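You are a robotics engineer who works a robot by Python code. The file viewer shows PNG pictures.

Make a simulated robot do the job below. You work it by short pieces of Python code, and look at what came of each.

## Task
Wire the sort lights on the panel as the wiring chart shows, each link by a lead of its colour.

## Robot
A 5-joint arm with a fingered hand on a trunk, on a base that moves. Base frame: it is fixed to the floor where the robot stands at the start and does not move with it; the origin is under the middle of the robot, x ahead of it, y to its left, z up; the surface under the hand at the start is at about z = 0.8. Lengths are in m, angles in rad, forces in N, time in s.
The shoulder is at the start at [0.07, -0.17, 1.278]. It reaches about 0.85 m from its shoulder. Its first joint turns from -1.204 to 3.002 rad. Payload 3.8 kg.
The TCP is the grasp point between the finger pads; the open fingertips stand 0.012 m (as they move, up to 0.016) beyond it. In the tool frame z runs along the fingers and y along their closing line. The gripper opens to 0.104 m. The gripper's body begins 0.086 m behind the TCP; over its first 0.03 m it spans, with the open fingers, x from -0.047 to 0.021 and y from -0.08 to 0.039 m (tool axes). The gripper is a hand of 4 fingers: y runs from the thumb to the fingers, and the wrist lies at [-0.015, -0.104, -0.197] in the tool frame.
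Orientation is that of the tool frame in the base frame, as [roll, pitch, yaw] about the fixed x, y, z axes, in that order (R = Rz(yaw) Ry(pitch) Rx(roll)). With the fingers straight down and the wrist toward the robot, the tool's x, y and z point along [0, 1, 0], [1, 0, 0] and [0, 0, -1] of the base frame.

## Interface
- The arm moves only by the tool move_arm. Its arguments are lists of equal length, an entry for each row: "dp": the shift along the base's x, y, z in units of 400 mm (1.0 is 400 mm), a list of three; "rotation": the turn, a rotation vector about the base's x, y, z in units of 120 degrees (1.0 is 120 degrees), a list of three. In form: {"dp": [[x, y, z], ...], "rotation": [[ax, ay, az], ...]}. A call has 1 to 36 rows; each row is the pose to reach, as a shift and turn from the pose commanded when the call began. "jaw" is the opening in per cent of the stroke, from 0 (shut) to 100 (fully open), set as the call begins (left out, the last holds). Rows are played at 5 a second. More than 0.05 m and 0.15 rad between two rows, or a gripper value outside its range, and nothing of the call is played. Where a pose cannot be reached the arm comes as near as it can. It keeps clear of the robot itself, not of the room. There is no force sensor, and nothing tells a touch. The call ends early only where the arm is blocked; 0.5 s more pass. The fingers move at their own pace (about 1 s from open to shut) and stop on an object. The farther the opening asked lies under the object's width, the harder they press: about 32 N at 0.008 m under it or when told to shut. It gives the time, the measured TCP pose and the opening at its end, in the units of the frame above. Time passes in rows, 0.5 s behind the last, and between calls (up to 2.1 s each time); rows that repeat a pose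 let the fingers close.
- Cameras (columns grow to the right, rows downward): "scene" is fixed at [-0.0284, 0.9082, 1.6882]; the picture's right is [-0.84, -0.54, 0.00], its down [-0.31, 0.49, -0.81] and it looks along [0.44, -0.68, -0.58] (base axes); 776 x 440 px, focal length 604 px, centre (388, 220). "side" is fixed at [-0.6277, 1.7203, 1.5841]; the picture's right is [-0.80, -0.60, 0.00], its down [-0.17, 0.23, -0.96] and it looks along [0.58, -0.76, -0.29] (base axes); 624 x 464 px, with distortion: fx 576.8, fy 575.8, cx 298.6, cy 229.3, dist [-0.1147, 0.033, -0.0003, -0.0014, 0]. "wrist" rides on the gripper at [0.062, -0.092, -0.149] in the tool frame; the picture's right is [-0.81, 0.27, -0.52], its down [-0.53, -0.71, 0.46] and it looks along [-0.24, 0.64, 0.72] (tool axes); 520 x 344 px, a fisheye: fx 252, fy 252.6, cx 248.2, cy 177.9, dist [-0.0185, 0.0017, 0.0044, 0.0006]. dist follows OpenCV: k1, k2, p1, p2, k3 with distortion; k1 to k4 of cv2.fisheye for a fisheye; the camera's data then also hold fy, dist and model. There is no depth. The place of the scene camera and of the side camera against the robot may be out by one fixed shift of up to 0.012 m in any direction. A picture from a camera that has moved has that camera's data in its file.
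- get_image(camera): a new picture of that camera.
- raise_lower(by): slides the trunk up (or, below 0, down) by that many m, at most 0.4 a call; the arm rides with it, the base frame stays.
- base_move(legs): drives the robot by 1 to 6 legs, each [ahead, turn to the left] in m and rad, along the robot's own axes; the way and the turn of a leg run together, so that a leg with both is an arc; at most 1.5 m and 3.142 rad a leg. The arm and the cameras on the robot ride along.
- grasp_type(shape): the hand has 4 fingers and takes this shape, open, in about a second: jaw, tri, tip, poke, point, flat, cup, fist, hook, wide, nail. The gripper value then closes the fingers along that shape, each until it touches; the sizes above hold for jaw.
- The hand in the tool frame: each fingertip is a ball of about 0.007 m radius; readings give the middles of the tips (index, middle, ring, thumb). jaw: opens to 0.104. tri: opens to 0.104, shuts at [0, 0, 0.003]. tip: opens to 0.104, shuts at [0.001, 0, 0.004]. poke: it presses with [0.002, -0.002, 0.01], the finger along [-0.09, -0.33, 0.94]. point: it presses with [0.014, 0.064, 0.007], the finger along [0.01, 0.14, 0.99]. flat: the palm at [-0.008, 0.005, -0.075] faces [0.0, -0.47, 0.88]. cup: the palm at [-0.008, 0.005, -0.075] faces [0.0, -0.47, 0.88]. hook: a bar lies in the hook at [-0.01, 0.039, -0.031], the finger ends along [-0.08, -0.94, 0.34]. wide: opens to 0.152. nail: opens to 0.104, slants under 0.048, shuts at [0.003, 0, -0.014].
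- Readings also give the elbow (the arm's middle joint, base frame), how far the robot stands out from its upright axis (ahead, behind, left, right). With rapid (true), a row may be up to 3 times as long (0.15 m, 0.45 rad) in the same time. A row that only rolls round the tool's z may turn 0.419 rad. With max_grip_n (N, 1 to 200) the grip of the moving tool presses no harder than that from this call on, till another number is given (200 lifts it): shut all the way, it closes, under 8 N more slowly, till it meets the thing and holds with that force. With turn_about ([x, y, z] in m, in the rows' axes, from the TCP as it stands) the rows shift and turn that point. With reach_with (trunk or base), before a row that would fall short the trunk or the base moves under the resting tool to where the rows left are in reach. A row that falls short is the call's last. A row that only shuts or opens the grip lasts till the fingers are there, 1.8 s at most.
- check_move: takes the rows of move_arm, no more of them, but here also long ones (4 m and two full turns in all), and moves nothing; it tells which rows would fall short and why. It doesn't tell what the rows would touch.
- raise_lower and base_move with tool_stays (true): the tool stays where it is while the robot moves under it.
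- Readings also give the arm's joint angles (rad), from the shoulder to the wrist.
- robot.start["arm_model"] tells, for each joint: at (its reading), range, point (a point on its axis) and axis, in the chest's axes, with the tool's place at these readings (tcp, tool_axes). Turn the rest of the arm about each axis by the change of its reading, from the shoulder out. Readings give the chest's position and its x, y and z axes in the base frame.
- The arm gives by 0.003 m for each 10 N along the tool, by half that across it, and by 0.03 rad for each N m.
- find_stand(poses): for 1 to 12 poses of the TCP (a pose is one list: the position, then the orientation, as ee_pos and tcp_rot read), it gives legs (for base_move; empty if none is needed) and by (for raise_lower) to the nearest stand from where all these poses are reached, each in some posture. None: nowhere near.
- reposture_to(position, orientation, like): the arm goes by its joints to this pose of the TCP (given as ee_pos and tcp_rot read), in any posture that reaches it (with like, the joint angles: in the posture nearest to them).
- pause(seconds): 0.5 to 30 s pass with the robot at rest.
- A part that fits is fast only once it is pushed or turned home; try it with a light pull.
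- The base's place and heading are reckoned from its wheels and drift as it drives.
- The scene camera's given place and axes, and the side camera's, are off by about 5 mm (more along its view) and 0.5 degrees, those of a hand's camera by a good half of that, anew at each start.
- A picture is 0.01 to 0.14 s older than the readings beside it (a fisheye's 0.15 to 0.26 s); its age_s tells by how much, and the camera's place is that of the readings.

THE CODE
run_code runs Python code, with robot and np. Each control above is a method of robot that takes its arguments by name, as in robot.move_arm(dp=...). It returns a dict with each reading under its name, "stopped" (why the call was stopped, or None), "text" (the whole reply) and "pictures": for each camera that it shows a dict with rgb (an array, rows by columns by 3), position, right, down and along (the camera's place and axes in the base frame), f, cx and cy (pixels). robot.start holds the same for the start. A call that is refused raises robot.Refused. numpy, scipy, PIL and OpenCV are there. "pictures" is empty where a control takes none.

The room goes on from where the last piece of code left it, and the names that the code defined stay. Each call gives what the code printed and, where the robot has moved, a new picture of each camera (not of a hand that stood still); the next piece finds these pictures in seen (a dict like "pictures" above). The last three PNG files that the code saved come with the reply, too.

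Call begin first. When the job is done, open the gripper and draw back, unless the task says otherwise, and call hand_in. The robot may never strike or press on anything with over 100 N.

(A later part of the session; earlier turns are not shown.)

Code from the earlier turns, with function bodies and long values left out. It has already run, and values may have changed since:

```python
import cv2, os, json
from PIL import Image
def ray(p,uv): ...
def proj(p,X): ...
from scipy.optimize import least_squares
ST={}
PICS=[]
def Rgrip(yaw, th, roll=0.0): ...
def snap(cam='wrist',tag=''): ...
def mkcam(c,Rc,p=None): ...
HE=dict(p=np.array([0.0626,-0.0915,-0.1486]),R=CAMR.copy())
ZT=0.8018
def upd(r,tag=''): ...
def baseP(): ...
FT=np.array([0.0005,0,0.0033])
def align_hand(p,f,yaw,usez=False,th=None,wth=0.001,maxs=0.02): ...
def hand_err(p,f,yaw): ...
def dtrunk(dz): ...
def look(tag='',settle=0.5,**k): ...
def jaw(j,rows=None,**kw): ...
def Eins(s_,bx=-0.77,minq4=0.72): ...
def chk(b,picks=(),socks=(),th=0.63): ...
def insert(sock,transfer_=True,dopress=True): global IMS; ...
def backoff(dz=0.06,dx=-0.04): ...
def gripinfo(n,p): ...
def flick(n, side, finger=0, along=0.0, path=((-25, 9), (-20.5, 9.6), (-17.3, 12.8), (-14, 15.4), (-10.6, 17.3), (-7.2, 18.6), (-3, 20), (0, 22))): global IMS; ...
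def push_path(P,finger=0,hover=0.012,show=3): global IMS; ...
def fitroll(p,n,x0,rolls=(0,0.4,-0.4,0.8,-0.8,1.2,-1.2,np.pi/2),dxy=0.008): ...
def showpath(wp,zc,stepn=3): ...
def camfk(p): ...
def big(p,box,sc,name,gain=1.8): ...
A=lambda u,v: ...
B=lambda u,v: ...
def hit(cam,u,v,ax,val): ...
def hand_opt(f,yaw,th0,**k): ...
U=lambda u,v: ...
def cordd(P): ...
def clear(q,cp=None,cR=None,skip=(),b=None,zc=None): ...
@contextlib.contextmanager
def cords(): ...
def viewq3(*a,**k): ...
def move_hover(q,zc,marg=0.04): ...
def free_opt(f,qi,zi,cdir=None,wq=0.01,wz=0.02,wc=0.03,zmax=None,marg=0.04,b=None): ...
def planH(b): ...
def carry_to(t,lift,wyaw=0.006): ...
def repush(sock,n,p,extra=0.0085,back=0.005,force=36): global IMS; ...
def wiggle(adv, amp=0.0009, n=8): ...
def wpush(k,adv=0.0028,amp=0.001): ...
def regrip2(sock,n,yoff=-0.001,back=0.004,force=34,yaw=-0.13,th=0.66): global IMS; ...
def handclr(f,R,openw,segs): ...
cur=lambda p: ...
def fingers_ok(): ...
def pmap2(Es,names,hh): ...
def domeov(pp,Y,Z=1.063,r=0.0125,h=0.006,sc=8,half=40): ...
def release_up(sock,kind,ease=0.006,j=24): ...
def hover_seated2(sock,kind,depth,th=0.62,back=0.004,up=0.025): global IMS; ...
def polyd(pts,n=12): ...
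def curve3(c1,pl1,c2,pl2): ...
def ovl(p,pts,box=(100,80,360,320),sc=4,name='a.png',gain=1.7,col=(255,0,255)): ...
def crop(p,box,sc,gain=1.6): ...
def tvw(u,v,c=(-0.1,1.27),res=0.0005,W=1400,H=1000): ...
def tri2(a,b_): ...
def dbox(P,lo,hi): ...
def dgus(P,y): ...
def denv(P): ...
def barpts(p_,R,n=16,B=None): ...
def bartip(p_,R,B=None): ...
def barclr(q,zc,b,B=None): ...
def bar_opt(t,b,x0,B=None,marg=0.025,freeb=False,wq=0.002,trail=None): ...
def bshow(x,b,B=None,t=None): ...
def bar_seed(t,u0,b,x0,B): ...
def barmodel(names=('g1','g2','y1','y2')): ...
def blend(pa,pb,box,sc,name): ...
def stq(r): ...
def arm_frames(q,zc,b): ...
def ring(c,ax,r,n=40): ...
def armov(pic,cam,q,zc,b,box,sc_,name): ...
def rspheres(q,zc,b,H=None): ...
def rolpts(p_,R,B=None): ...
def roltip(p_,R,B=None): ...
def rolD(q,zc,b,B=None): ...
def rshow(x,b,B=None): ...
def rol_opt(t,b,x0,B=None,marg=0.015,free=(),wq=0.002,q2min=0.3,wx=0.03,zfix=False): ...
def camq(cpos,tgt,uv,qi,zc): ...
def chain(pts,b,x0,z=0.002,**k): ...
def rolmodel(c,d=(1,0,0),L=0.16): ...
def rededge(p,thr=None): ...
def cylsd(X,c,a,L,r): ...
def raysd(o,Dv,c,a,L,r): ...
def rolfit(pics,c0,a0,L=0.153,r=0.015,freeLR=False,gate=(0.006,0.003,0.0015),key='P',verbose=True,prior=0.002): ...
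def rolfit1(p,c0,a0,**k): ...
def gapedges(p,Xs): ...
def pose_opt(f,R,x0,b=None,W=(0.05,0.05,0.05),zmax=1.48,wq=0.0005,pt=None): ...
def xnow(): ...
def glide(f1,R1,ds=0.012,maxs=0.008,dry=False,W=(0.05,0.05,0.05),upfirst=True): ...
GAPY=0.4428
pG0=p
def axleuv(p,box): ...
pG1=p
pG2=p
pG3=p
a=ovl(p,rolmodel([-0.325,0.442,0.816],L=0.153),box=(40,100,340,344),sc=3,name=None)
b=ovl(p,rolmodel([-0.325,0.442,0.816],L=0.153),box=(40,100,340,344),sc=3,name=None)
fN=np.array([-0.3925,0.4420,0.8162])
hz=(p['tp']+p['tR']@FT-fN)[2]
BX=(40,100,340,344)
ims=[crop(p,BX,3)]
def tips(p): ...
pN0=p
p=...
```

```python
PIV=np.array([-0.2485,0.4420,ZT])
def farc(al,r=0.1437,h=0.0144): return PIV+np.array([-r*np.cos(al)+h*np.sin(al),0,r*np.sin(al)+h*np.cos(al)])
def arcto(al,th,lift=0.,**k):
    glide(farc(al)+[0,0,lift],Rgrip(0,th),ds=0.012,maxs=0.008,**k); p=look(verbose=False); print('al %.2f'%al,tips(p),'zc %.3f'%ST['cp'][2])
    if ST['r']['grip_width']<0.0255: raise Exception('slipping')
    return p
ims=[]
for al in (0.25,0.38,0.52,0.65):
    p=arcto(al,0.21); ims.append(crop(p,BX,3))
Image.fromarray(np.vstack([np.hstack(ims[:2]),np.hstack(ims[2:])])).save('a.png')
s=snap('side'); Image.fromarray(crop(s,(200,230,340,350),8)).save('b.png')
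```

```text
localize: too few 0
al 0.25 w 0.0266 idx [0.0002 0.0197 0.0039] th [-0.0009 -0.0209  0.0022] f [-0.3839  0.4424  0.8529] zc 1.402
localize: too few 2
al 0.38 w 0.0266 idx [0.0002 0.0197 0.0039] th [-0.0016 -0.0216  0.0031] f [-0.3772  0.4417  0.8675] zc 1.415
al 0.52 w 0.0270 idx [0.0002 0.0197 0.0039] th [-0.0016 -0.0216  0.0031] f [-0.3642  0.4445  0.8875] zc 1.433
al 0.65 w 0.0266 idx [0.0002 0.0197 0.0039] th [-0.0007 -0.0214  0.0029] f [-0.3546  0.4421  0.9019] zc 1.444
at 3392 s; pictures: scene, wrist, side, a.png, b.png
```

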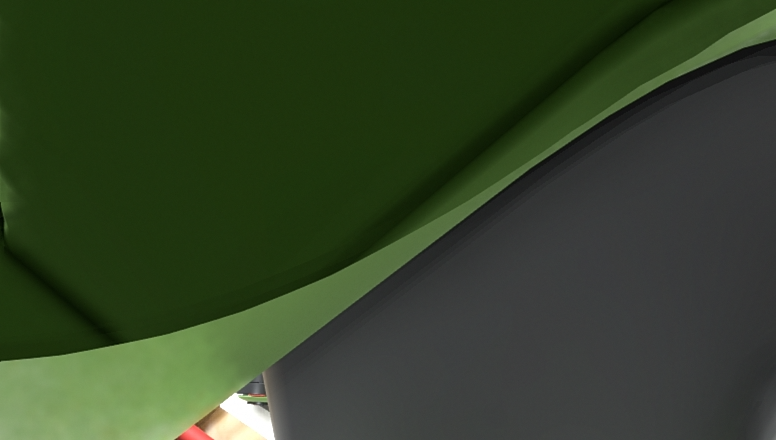

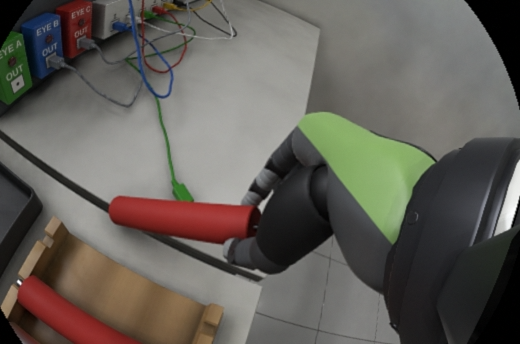

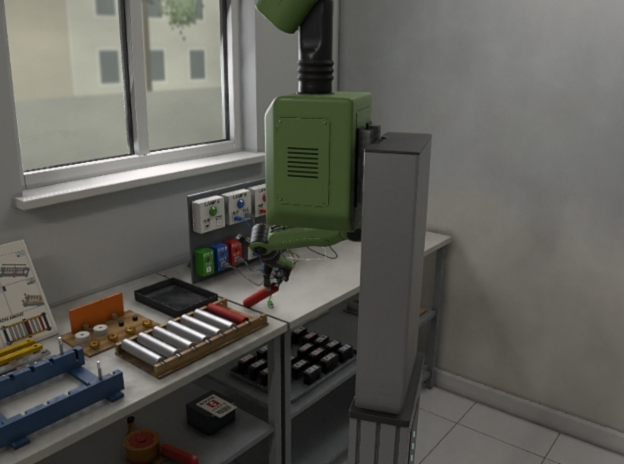

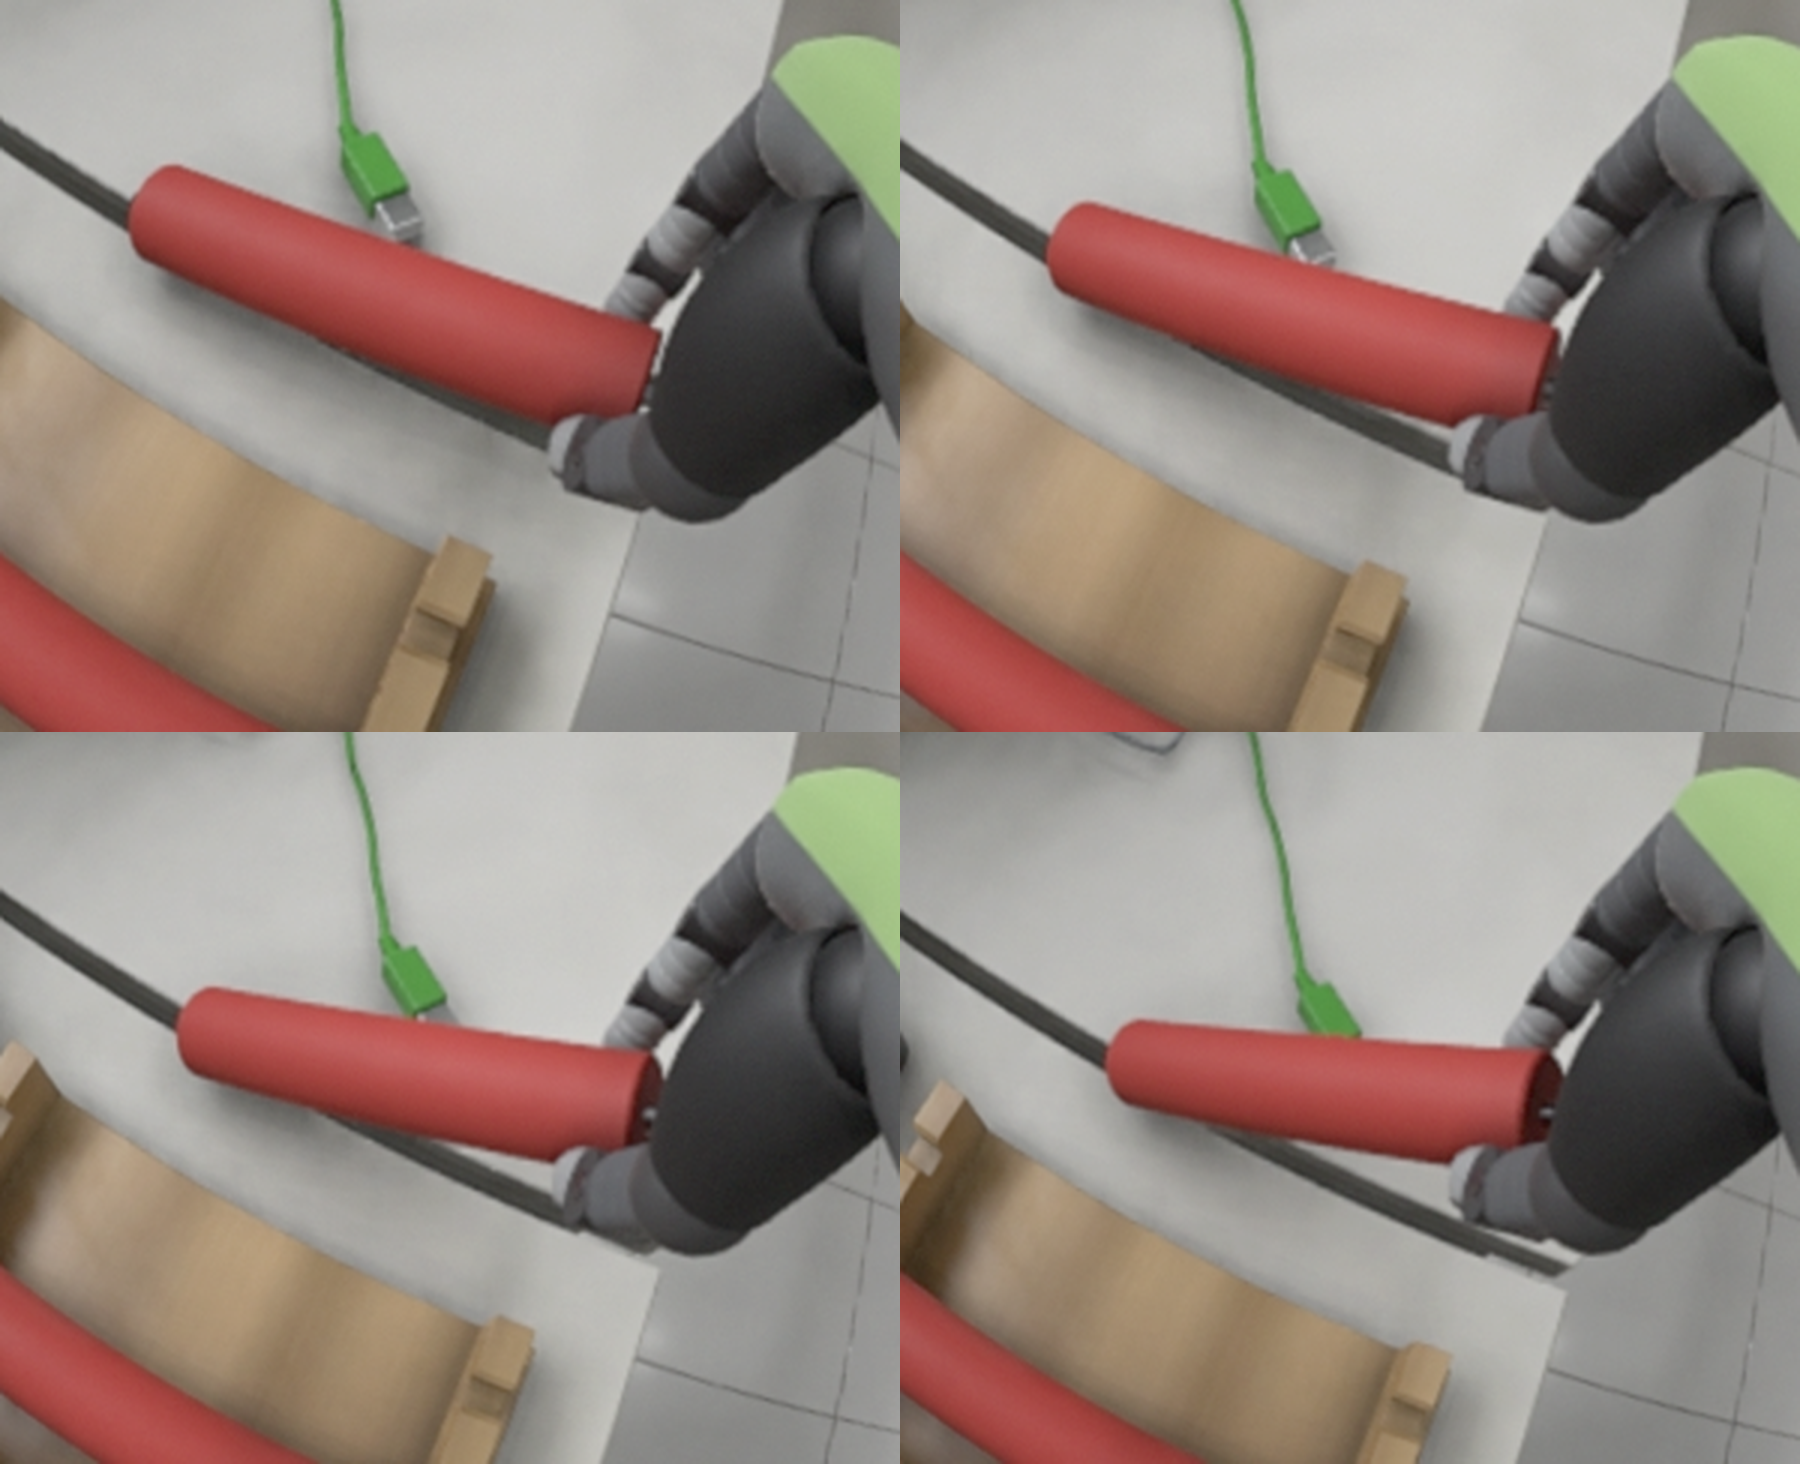

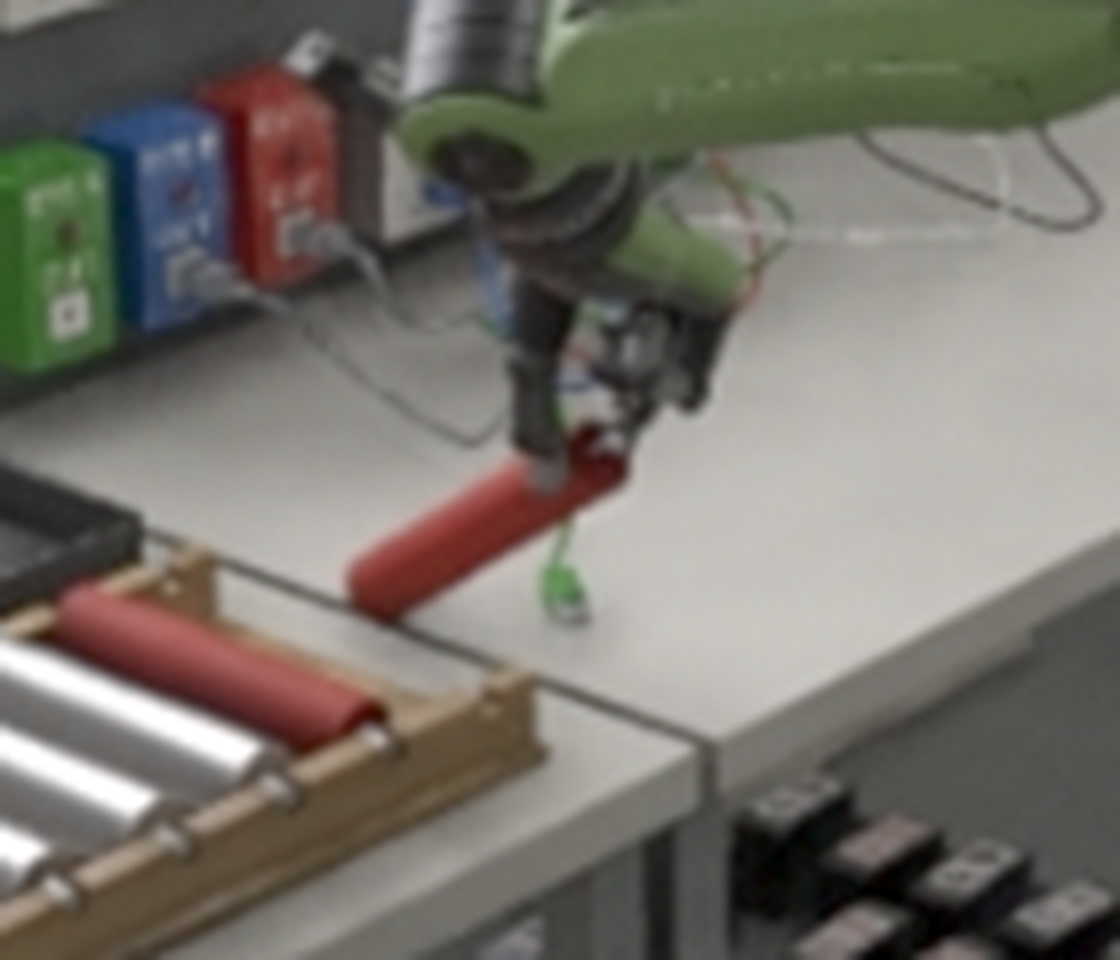

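```python
CAMT=mkcam(HE['p'],HE['R'])
RL,RR=0.1535,0.0157
def inhand(p,x0,gate=(0.006,0.003,0.0012),verbose=True,wb=0.01,tri=False):
    # x: pitch (0 = along tool z, + toward +x), side slope, offset across, length of body above the pinch, offset along y
    U_=rededge(p); Dv=np.array([ray(CAMT,u)[1] for u in U_]); o=HE['p']; x0=np.array(x0,float)
    def un(x):
        a=np.array([np.sin(x[0]),x[1],np.cos(x[0])]);a/=np.linalg.norm(a); n=np.array([np.cos(x[0]),0,-np.sin(x[0])])
        return np.array([0,x[4],0.0035])+x[2]*n+(RL/2-x[3])*a,a
    x=x0.copy(); H_=np.diag([1e-3,1e-3,1e-4,1e-4,1e-4])
    for g in gate:
        m=np.abs(raysd(o,Dv,*un(x),RL,RR)[0])<g
        F=lambda x:np.r_[raysd(o,Dv[m],*un(x),RL,RR)[0],wb*(x[1]-x0[1]),0.02*(x[2:4]-x0[2:4]),1.5*(x[4]+0.0007)]
        o_=least_squares(F,x,loss='cauchy',f_scale=g/5,x_scale=[10,10,1,1,1],max_nfev=30,jac=lambda x:np.stack([(F(x+h_)-F(x-h_))/(2*h_.sum()) for h_ in H_],1)); x=o_.x
    c,a=un(x); tip=c+a*(RL/2+0.012); tw=p['tp']+p['tR']@tip; aw=p['tR']@a
    if verbose: print('  inhand pitch %.3f side %.3f across %.1f top %.1f y %.1f | n %d med %.2f | tip tool %s world %s axis %s'%(x[0],x[1],x[2]*1e3,x[3]*1e3,x[4]*1e3,m.sum(),np.median(np.abs(o_.fun[:-4]))*1e3,tip.round(4),tw.round(4),aw.round(3)))
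    return dict(x=x,c=c,a=a,tip=tip,tw=tw,aw=aw)
def rolov(p,h,box=(80,150,300,344),sc=4,name=None):
    return ovl(p,rolmodel(p['tp']+p['tR']@h['c'],p['tR']@h['a'],L=0.152),box=box,sc=sc,name=name)
h0=inhand(pN0,[1.36,0,0,0.010,-0.0007]); h=inhand(p,[1.36-0.65,0,0,0.010,-0.0007])
Image.fromarray(np.hstack([rolov(pN0,h0,(60,110,300,304)),rolov(p,h,(60,110,300,304))])).save('a.png')
```

```text
inhand pitch 1.379 side -0.007 across -3.7 top 9.9 y 1.8 | n 258 med 0.09 | tip tool [0.1521 0.0007 0.0368] world [-0.237   0.4414  0.8147] axis [1.    0.007 0.017]
  inhand pitch 0.727 side -0.010 across -6.1 top 6.9 y 2.4 | n 191 med 0.14 | tip tool [0.1009 0.0007 0.126 ] world [-0.2304  0.4412  0.8033] axis [ 0.808  0.009 -0.589]
at 3392 s; pictures: a.png
```

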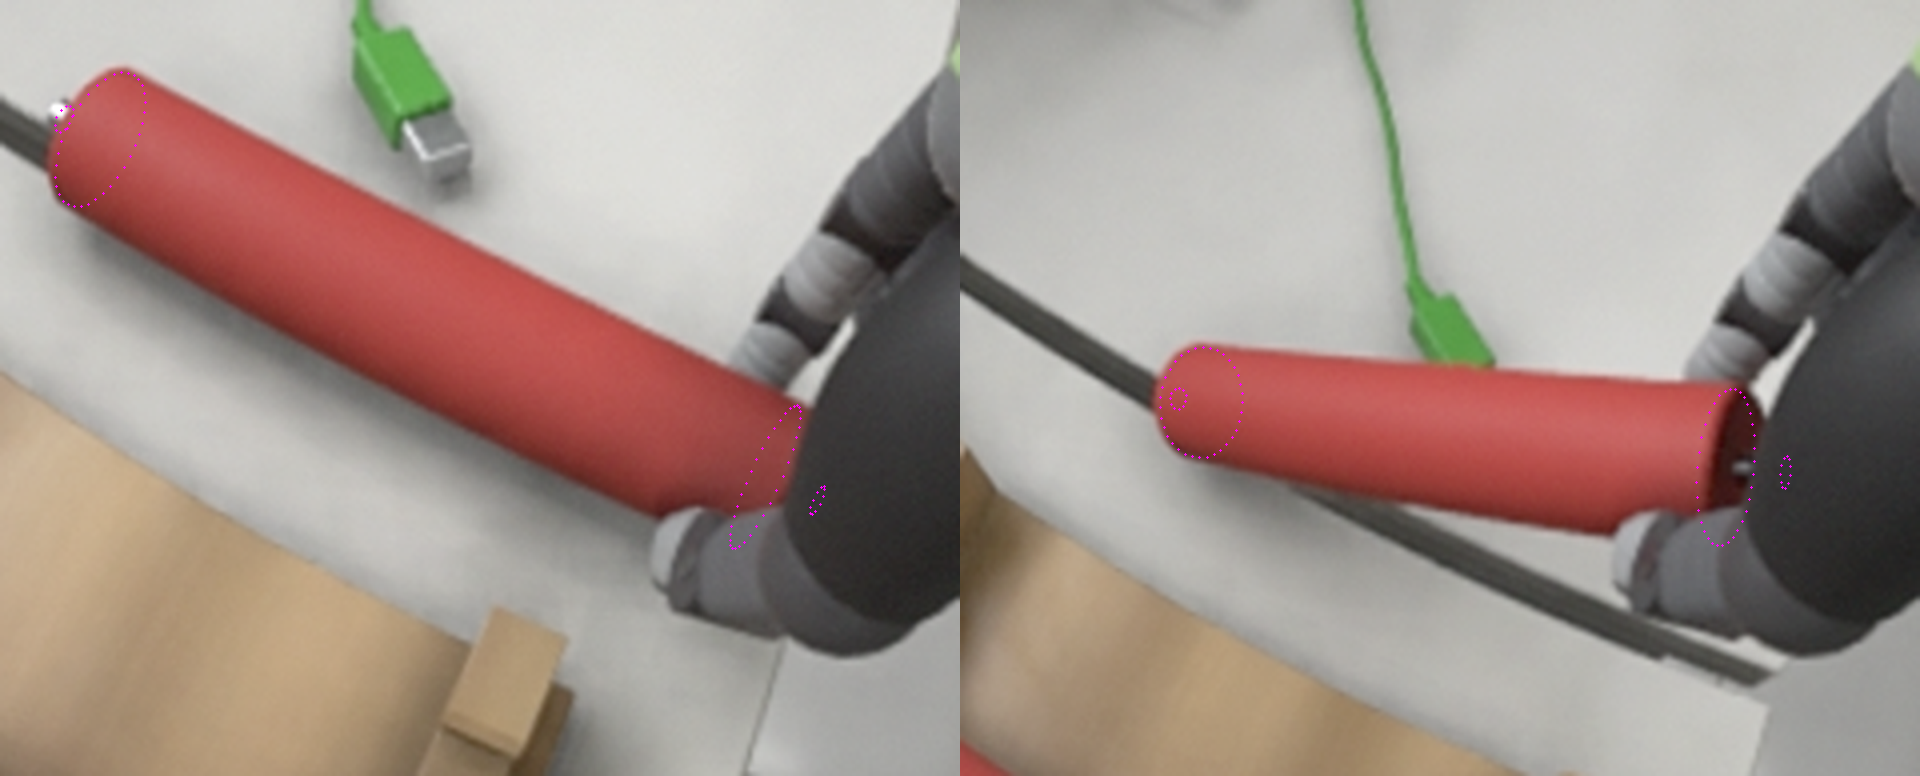

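```python
from scipy.spatial import cKDTree
def rolcurves(c,a,L,r,cam):
    o=np.array(cam['position']); v=c-o; v=v-(v@a)*a; d=np.linalg.norm(v); v/=d; w=np.cross(a,v); C=[]
    s=np.linspace(-L/2,L/2,60)[:,None]
    for sg in (-1,1): C.append(c+s*a+r*(-(r/d)*v+sg*np.sqrt(1-(r/d)**2)*w))
    t=np.linspace(-np.pi/2,np.pi/2,30)[:,None]
    for sg in (-1,1): C.append(c+sg*(L/2)*a+(r-0.0004)*(-np.cos(t)*v+np.sin(t)*w))
    return [proj(cam,x) for x in C]
def dcurves(U_,CV):
    A_=np.vstack([c[:-1] for c in CV]);B_=np.vstack([c[1:] for c in CV]); k=cKDTree((A_+B_)/2).query(U_,k=3)[1]
    a=A_[k];d=B_[k]-a; t=np.clip(((U_[:,None]-a)*d).sum(2)/((d*d).sum(2)+1e-12),0,1); e=U_[:,None]-a-t[...,None]*d; n=np.linalg.norm(e,axis=2); j=n.argmin(1); i=np.arange(len(U_))
    return n[i,j]*np.sign(d[i,j,0]*e[i,j,1]-d[i,j,1]*e[i,j,0])
def inhand(p,x0,gate=(6,3,1.3),verbose=True,yy=-0.0005,thr=0.40,r=0.0152):
    U_=rededge(p,thr); U_=U_[~((U_[:,0]>217)&(U_[:,1]>234.5))&(U_[:,0]<262)]; x0=np.array(x0[:4],float)
    def un(x):
        a=np.array([np.sin(x[0]),x[1],np.cos(x[0])]);a/=np.linalg.norm(a); n=np.array([np.cos(x[0]),0,-np.sin(x[0])])
        return np.array([0,yy,0.0035])+x[2]*n+(RL/2-x[3])*a,a
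    x=np.r_[x0,0]; H_=np.diag([1e-3,1e-3,1e-4,1e-4,1e-4]); E=lambda x,U:dcurves(U,rolcurves(*un(x),RL,r+x[4],CAMT))
    for g in gate:
        U=U_[np.abs(E(x,U_))<g]
        def F(x):
            e=E(x,U); s_=g/4; return np.r_[np.sign(e)*s_*np.sqrt(np.log1p((e/s_)**2)),5*(x[1]-x0[1]),30*(x[2:4]-x0[2:4]),100*x[4]]
        o_=least_squares(F,x,x_scale=[10,10,1,1,1],max_nfev=30,jac=lambda x:np.stack([(F(x+h_)-F(x-h_))/(2*h_.sum()) for h_ in H_],1)); x=o_.x
    c,a=un(x); tip=c+a*(RL/2+0.012); tw=p['tp']+p['tR']@tip; aw=p['tR']@a
    if verbose: print('  inhand pitch %.3f side %.3f across %.1f top %.1f r %.1f | n %d med %.2f | tip tool %s world %s axis %s'%(x[0],x[1],x[2]*1e3,x[3]*1e3,(r+x[4])*1e3,len(U),np.median(np.abs(E(x,U))),tip.round(4),tw.round(4),aw.round(3)))
    return dict(x=x,c=c,a=a,tip=tip,tw=tw,aw=aw)
h0=inhand(pN0,[1.36,0,0,0.010]); 
for pp,al in zip(PICS[-6:-2]+[p],(0.11,0.25,0.38,0.52,0.65)):
    if pp['cam']=='wrist': print(al); h=inhand(pp,[1.36-al,0,0,0.010])
Image.fromarray(np.hstack([rolov(pN0,h0,(60,110,300,304)),rolov(p,h,(60,110,300,304))])).save('a.png')
```

```text
inhand pitch 1.353 side 0.008 across 0.2 top 9.4 r 15.3 | n 249 med 0.09 | tip tool [0.1524 0.0008 0.037 ] world [-0.2366  0.4413  0.8146] axis [ 1.    -0.008 -0.01 ]
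0.11
  inhand pitch 1.258 side 0.006 across -0.6 top 10.4 r 15.3 | n 242 med 0.10 | tip tool [0.1474 0.0004 0.0518] world [-0.2382  0.4417  0.8152] axis [ 0.994 -0.006 -0.105]
0.25
  inhand pitch 1.126 side 0.008 across -1.8 top 10.7 r 15.5 | n 231 med 0.17 | tip tool [0.1389 0.0007 0.0718] world [-0.2342  0.4418  0.8147] axis [ 0.972 -0.007 -0.233]
0.38
  inhand pitch 1.017 side -0.001 across -1.9 top 11.6 r 15.4 | n 224 med 0.20 | tip tool [ 0.13   -0.0007  0.086 ] world [-0.2333  0.4424  0.8137] axis [ 0.942  0.001 -0.336]
0.52
  inhand pitch 0.860 side -0.020 across -1.6 top 13.1 r 15.2 | n 204 med 0.18 | tip tool [ 0.1144 -0.0036  0.1042] world [-0.2314  0.4481  0.8132] axis [ 0.879  0.021 -0.476]
0.65
  inhand pitch 0.730 side -0.012 across -1.5 top 13.5 r 15.1 | n 188 med 0.17 | tip tool [ 0.1002 -0.0024  0.1177] world [-0.2328  0.4442  0.8113] axis [ 0.81   0.011 -0.586]
at 3392 s; pictures: a.png
```

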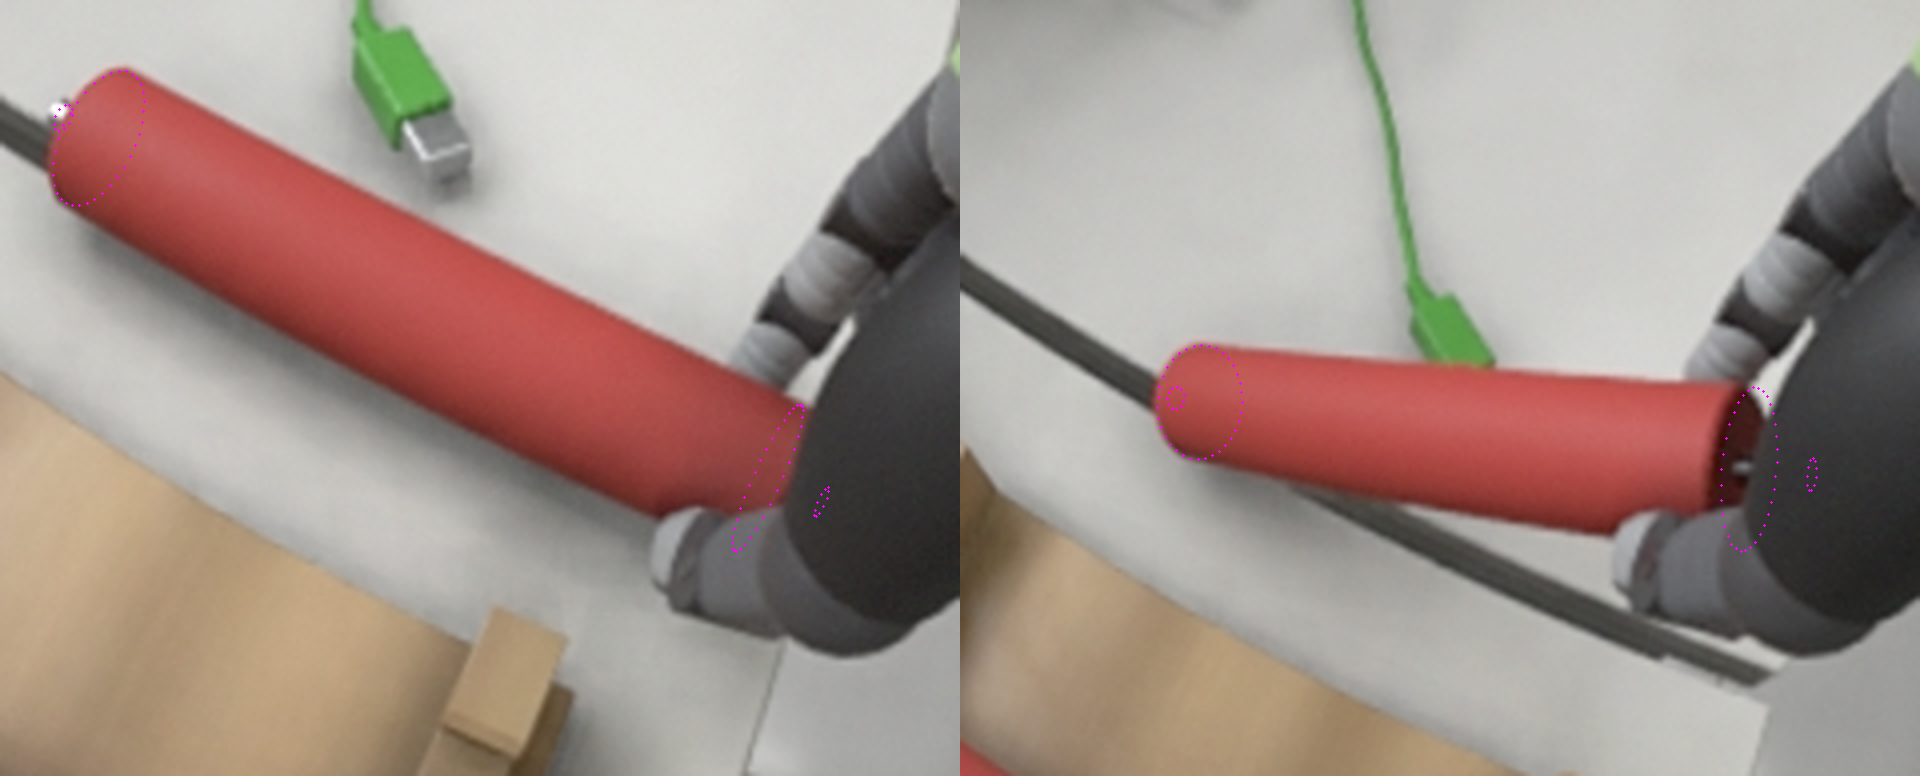

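```python
def rededge(p,thr=None):
    im=p['rgb'].astype(float); rd=(im[...,0]-0.5*(im[...,1]+im[...,2]))/(im[...,0]+15); Rm=np.percentile(im[...,0][rd>0.45],80)
    up=lambda a:cv2.resize(a,None,fx=4,fy=4,interpolation=cv2.INTER_CUBIC); m=((up(rd)>(thr or 0.36))&(up(im[...,0])>0.42*Rm)).astype(np.uint8)
    cs,_=cv2.findContours(m,cv2.RETR_EXTERNAL,cv2.CHAIN_APPROX_NONE); cs=[c for c in cs if cv2.contourArea(c)>16*40]
    U_=np.vstack([c[::6,0] for c in cs]); U_=(U_+0.5)/4-0.5
    return U_[(U_[:,0]>2)&(U_[:,0]<517)&(U_[:,1]>2)&(U_[:,1]<341)]
h=inhand(p,[0.73,0,-0.0015,0.010])
ims=[]
for al in (0.77,0.89,1.01,1.13):
    p=arcto(al,0.21); h=inhand(p,[1.38-al,0,h['x'][2],h['x'][3]]); ims.append(rolov(p,h,(80,150,300,320)))
Image.fromarray(np.vstack([np.hstack(ims[:2]),np.hstack(ims[2:])])).save('a.png')
s=snap('side'); Image.fromarray(crop(s,(200,230,340,350),8)).save('b.png')
```

```text
inhand pitch 0.719 side -0.003 across -1.6 top 10.9 r 15.1 | n 205 med 0.16 | tip tool [ 0.1006 -0.001   0.1209] world [-0.2317  0.4429  0.8083] axis [ 0.803  0.002 -0.595]
al 0.77 w 0.0266 idx [0.0002 0.0197 0.0039] th [-0.0007 -0.0214  0.0029] f [-0.3423  0.4419  0.9124] zc 1.452
  inhand pitch 0.622 side -0.005 across -1.9 top 11.0 r 15.0 | n 195 med 0.13 | tip tool [ 0.0885 -0.0012  0.1301] world [-0.23    0.443   0.8064] axis [ 0.738  0.004 -0.675]
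al 0.89 w 0.0267 idx [-0.0003  0.0211  0.0041] th [-0.0016 -0.021   0.0027] f [-0.3273  0.4419  0.9249] zc 1.460
  inhand pitch 0.472 side -0.007 across -2.1 top 11.8 r 15.1 | n 170 med 0.12 | tip tool [ 0.0679 -0.0015  0.1414] world [-0.2322  0.4438  0.8043] axis [ 0.633  0.009 -0.774]
al 1.01 w 0.0272 idx [-0.0003  0.0211  0.0041] th [-0.0008 -0.0203  0.0023] f [-0.3112  0.4425  0.9325] zc 1.460
  inhand pitch 0.360 side -0.011 across -2.5 top 12.8 r 15.0 | n 156 med 0.12 | tip tool [ 0.0514 -0.0022  0.1473] world [-0.2314  0.444   0.8023] axis [ 0.54   0.006 -0.842]
al 1.13 w 0.0283 idx [-0.0006  0.0197  0.0045] th [-0.0001 -0.0212  0.0018] f [-0.2974  0.4414  0.938 ] zc 1.462
  inhand pitch 0.274 side -0.027 across -2.0 top 20.6 r 14.8 | n 137 med 0.12 | tip tool [ 0.0372 -0.0044  0.1435] world [-0.2324  0.4462  0.8085] axis [ 0.464  0.03  -0.886]
at 3403 s; pictures: scene, wrist, side, a.png, b.png
```

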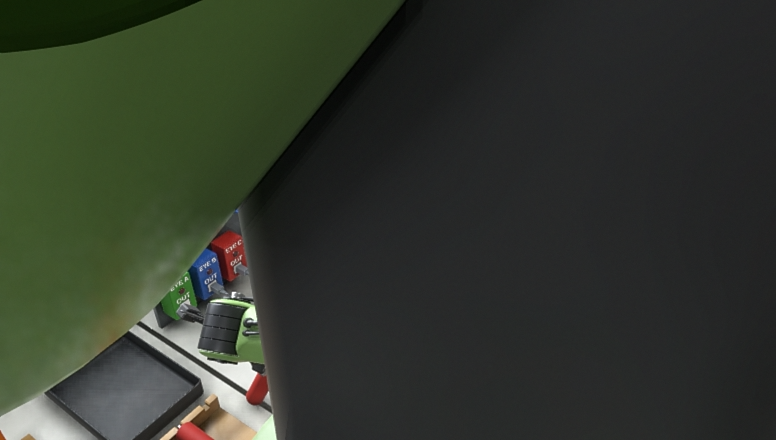

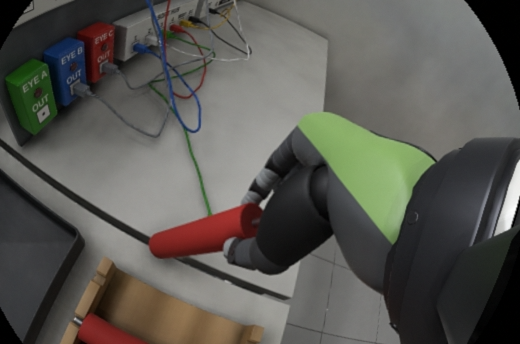

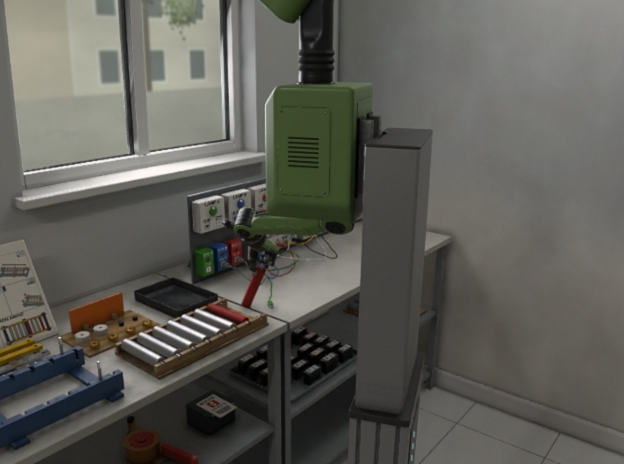

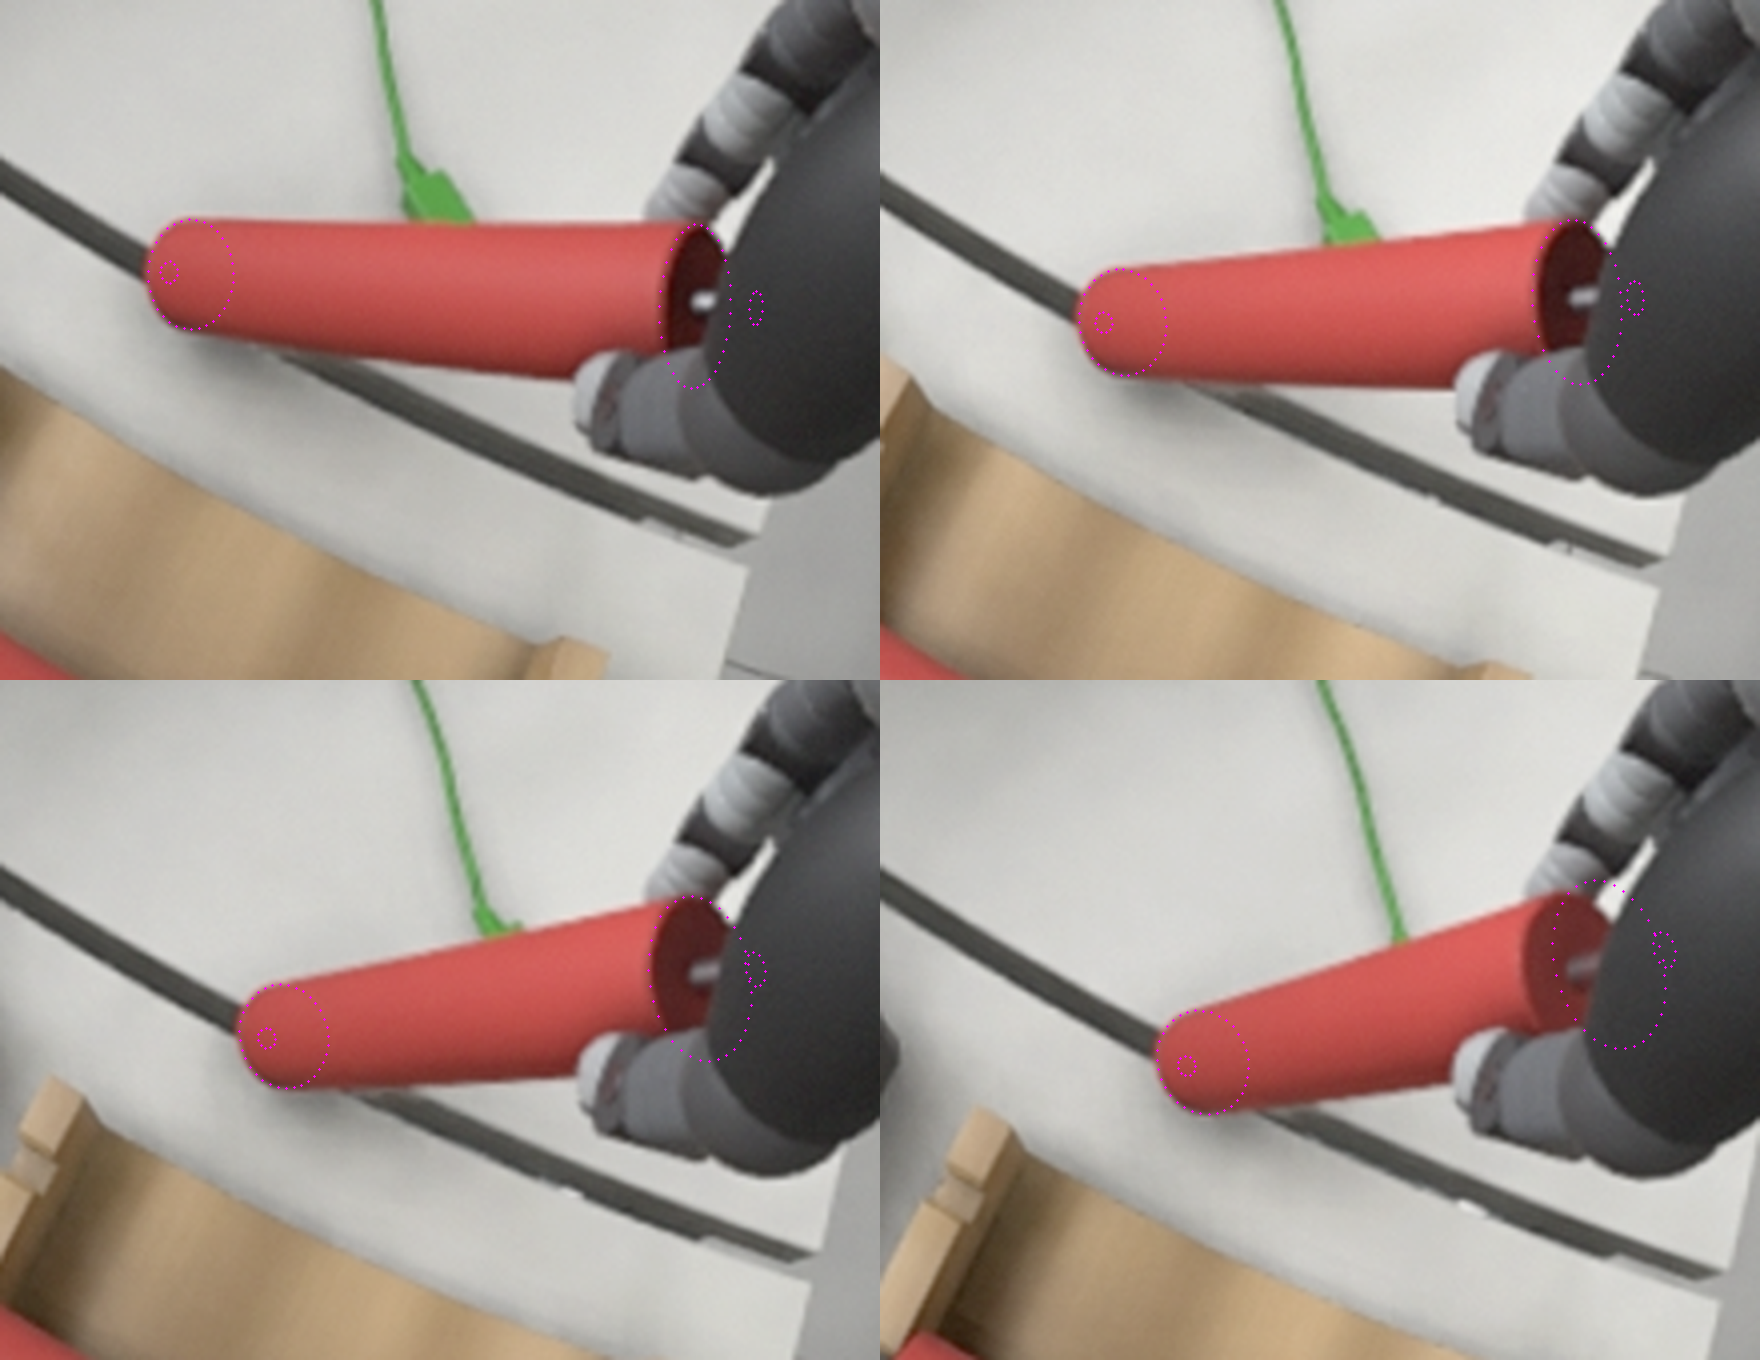

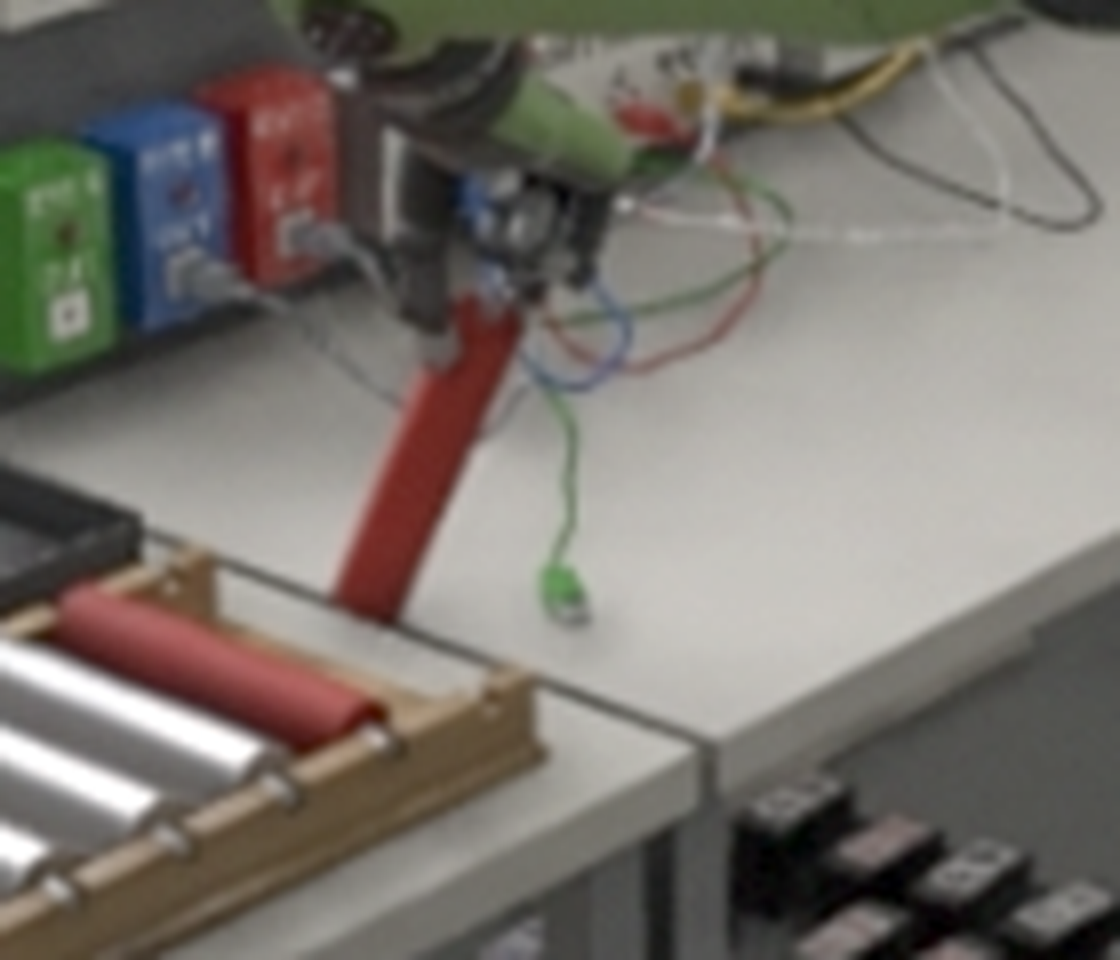

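```python
def rolcurves(c,a,L,r,cam):
    o=np.array(cam['position']); v=c-o; v=v-(v@a)*a; d=np.linalg.norm(v); v/=d; w=np.cross(a,v); C=[]
    s=np.linspace(-L/2,L/2,60)[:,None]
    for sg in (-1,1): C.append(c+s*a+r*(-(r/d)*v+sg*np.sqrt(1-(r/d)**2)*w))
    t=np.linspace(-np.pi/2,np.pi/2,30)[:,None]; C.append(c+(L/2)*a+(r-0.0004)*(-np.cos(t)*v+np.sin(t)*w))
    t=np.linspace(-np.pi,np.pi,60)[:,None]; C.append(c-(L/2)*a+(r-0.0004)*(-np.cos(t)*v+np.sin(t)*w))
    return [proj(cam,x) for x in C]
def rimpts(p,c,a,r=0.0148):
    # brightness step across the near half of the top rim
    from scipy.ndimage import map_coordinates
    o=HE['p']; v=c-o; v=v-(v@a)*a; v/=np.linalg.norm(v); w=np.cross(a,v); R_=cv2.GaussianBlur(p['rgb'][...,0].astype(float),(0,0),0.6); out=[]
    for t in np.linspace(-1.0,1.0,21):
        s=np.linspace(-0.008,0.008,33); X=c-(RL/2)*a+r*(-np.cos(t)*v+np.sin(t)*w)+s[:,None]*a; uv=proj(CAMT,X)
        if uv[16,1]>232: continue
        g=-np.gradient(map_coordinates(R_,[uv[:,1],uv[:,0]],order=1))*-1; k=g[2:-2].argmax()+2
        if g[k]>1.5: out.append(uv[k])
    return np.array(out).reshape(-1,2)
def inhand(p,x0,gate=(5,2.5,1.3),verbose=True,yy=-0.0005,thr=0.40,r=0.0151):
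    U0=rededge(p,thr); U0=U0[~((U0[:,0]>217)&(U0[:,1]>233.5))&(U0[:,0]<257)]; x0=np.array(x0[:4],float)
    def un(x):
        a=np.array([np.sin(x[0]),x[1],np.cos(x[0])]);a/=np.linalg.norm(a); n=np.array([np.cos(x[0]),0,-np.sin(x[0])])
        return np.array([0,yy,0.0035])+x[2]*n+(RL/2-x[3])*a,a
    x=np.r_[x0,0]; H_=np.diag([1e-3,1e-3,1e-4,1e-4,1e-4]); E=lambda x,U:dcurves(U,rolcurves(*un(x),RL,r+x[4],CAMT))
    for g in gate:
        U_=np.vstack([U0,rimpts(p,*un(x))]); U=U_[np.abs(E(x,U_))<g]
        def F(x):
            e=E(x,U); s_=g/4; return np.r_[np.sign(e)*s_*np.sqrt(np.log1p((e/s_)**2)),5*(x[1]-x0[1]),60*(x[2:4]-x0[2:4]),300*x[4]]
        o_=least_squares(F,x,x_scale=[10,10,1,1,1],max_nfev=30,jac=lambda x:np.stack([(F(x+h_)-F(x-h_))/(2*h_.sum()) for h_ in H_],1)); x=o_.x
    c,a=un(x); tip=c+a*(RL/2+0.012); tw=p['tp']+p['tR']@tip; aw=p['tR']@a
    if verbose: print('  inhand pitch %.3f side %.3f across %.1f top %.1f r %.1f | n %d med %.2f | tip tool %s world %s axis %s'%(x[0],x[1],x[2]*1e3,x[3]*1e3,(r+x[4])*1e3,len(U),np.median(np.abs(E(x,U))),tip.round(4),tw.round(4),aw.round(3)))
    return dict(x=x,c=c,a=a,tip=tip,tw=tw,aw=aw)
W_=[q for q in PICS[-8:] if q['cam']=='wrist'][-4:]
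for pp,al in zip(W_,(0.77,0.89,1.01,1.13)): h=inhand(pp,[1.38-al,0,-0.002,0.011])
Image.fromarray(rolov(p,h,(120,170,290,300),8)).save('a.png')
```

```text
inhand pitch 0.622 side -0.005 across -1.9 top 10.9 r 15.1 | n 207 med 0.14 | tip tool [ 0.0886 -0.0012  0.1303] world [-0.2299  0.443   0.8062] axis [ 0.737  0.004 -0.676]
  inhand pitch 0.471 side -0.006 across -2.1 top 11.7 r 15.1 | n 182 med 0.14 | tip tool [ 0.0679 -0.0015  0.1415] world [-0.2322  0.4438  0.8041] axis [ 0.632  0.009 -0.775]
  inhand pitch 0.359 side -0.011 across -2.5 top 12.6 r 15.0 | n 168 med 0.14 | tip tool [ 0.0514 -0.0021  0.1475] world [-0.2314  0.4439  0.8021] axis [ 0.539  0.006 -0.842]
  inhand pitch 0.254 side -0.006 across -2.2 top 12.4 r 15.0 | n 138 med 0.10 | tip tool [ 0.0363 -0.0015  0.1522] world [-0.2315  0.4433  0.7998] axis [ 0.447  0.009 -0.895]
at 3403 s; pictures: a.png
```

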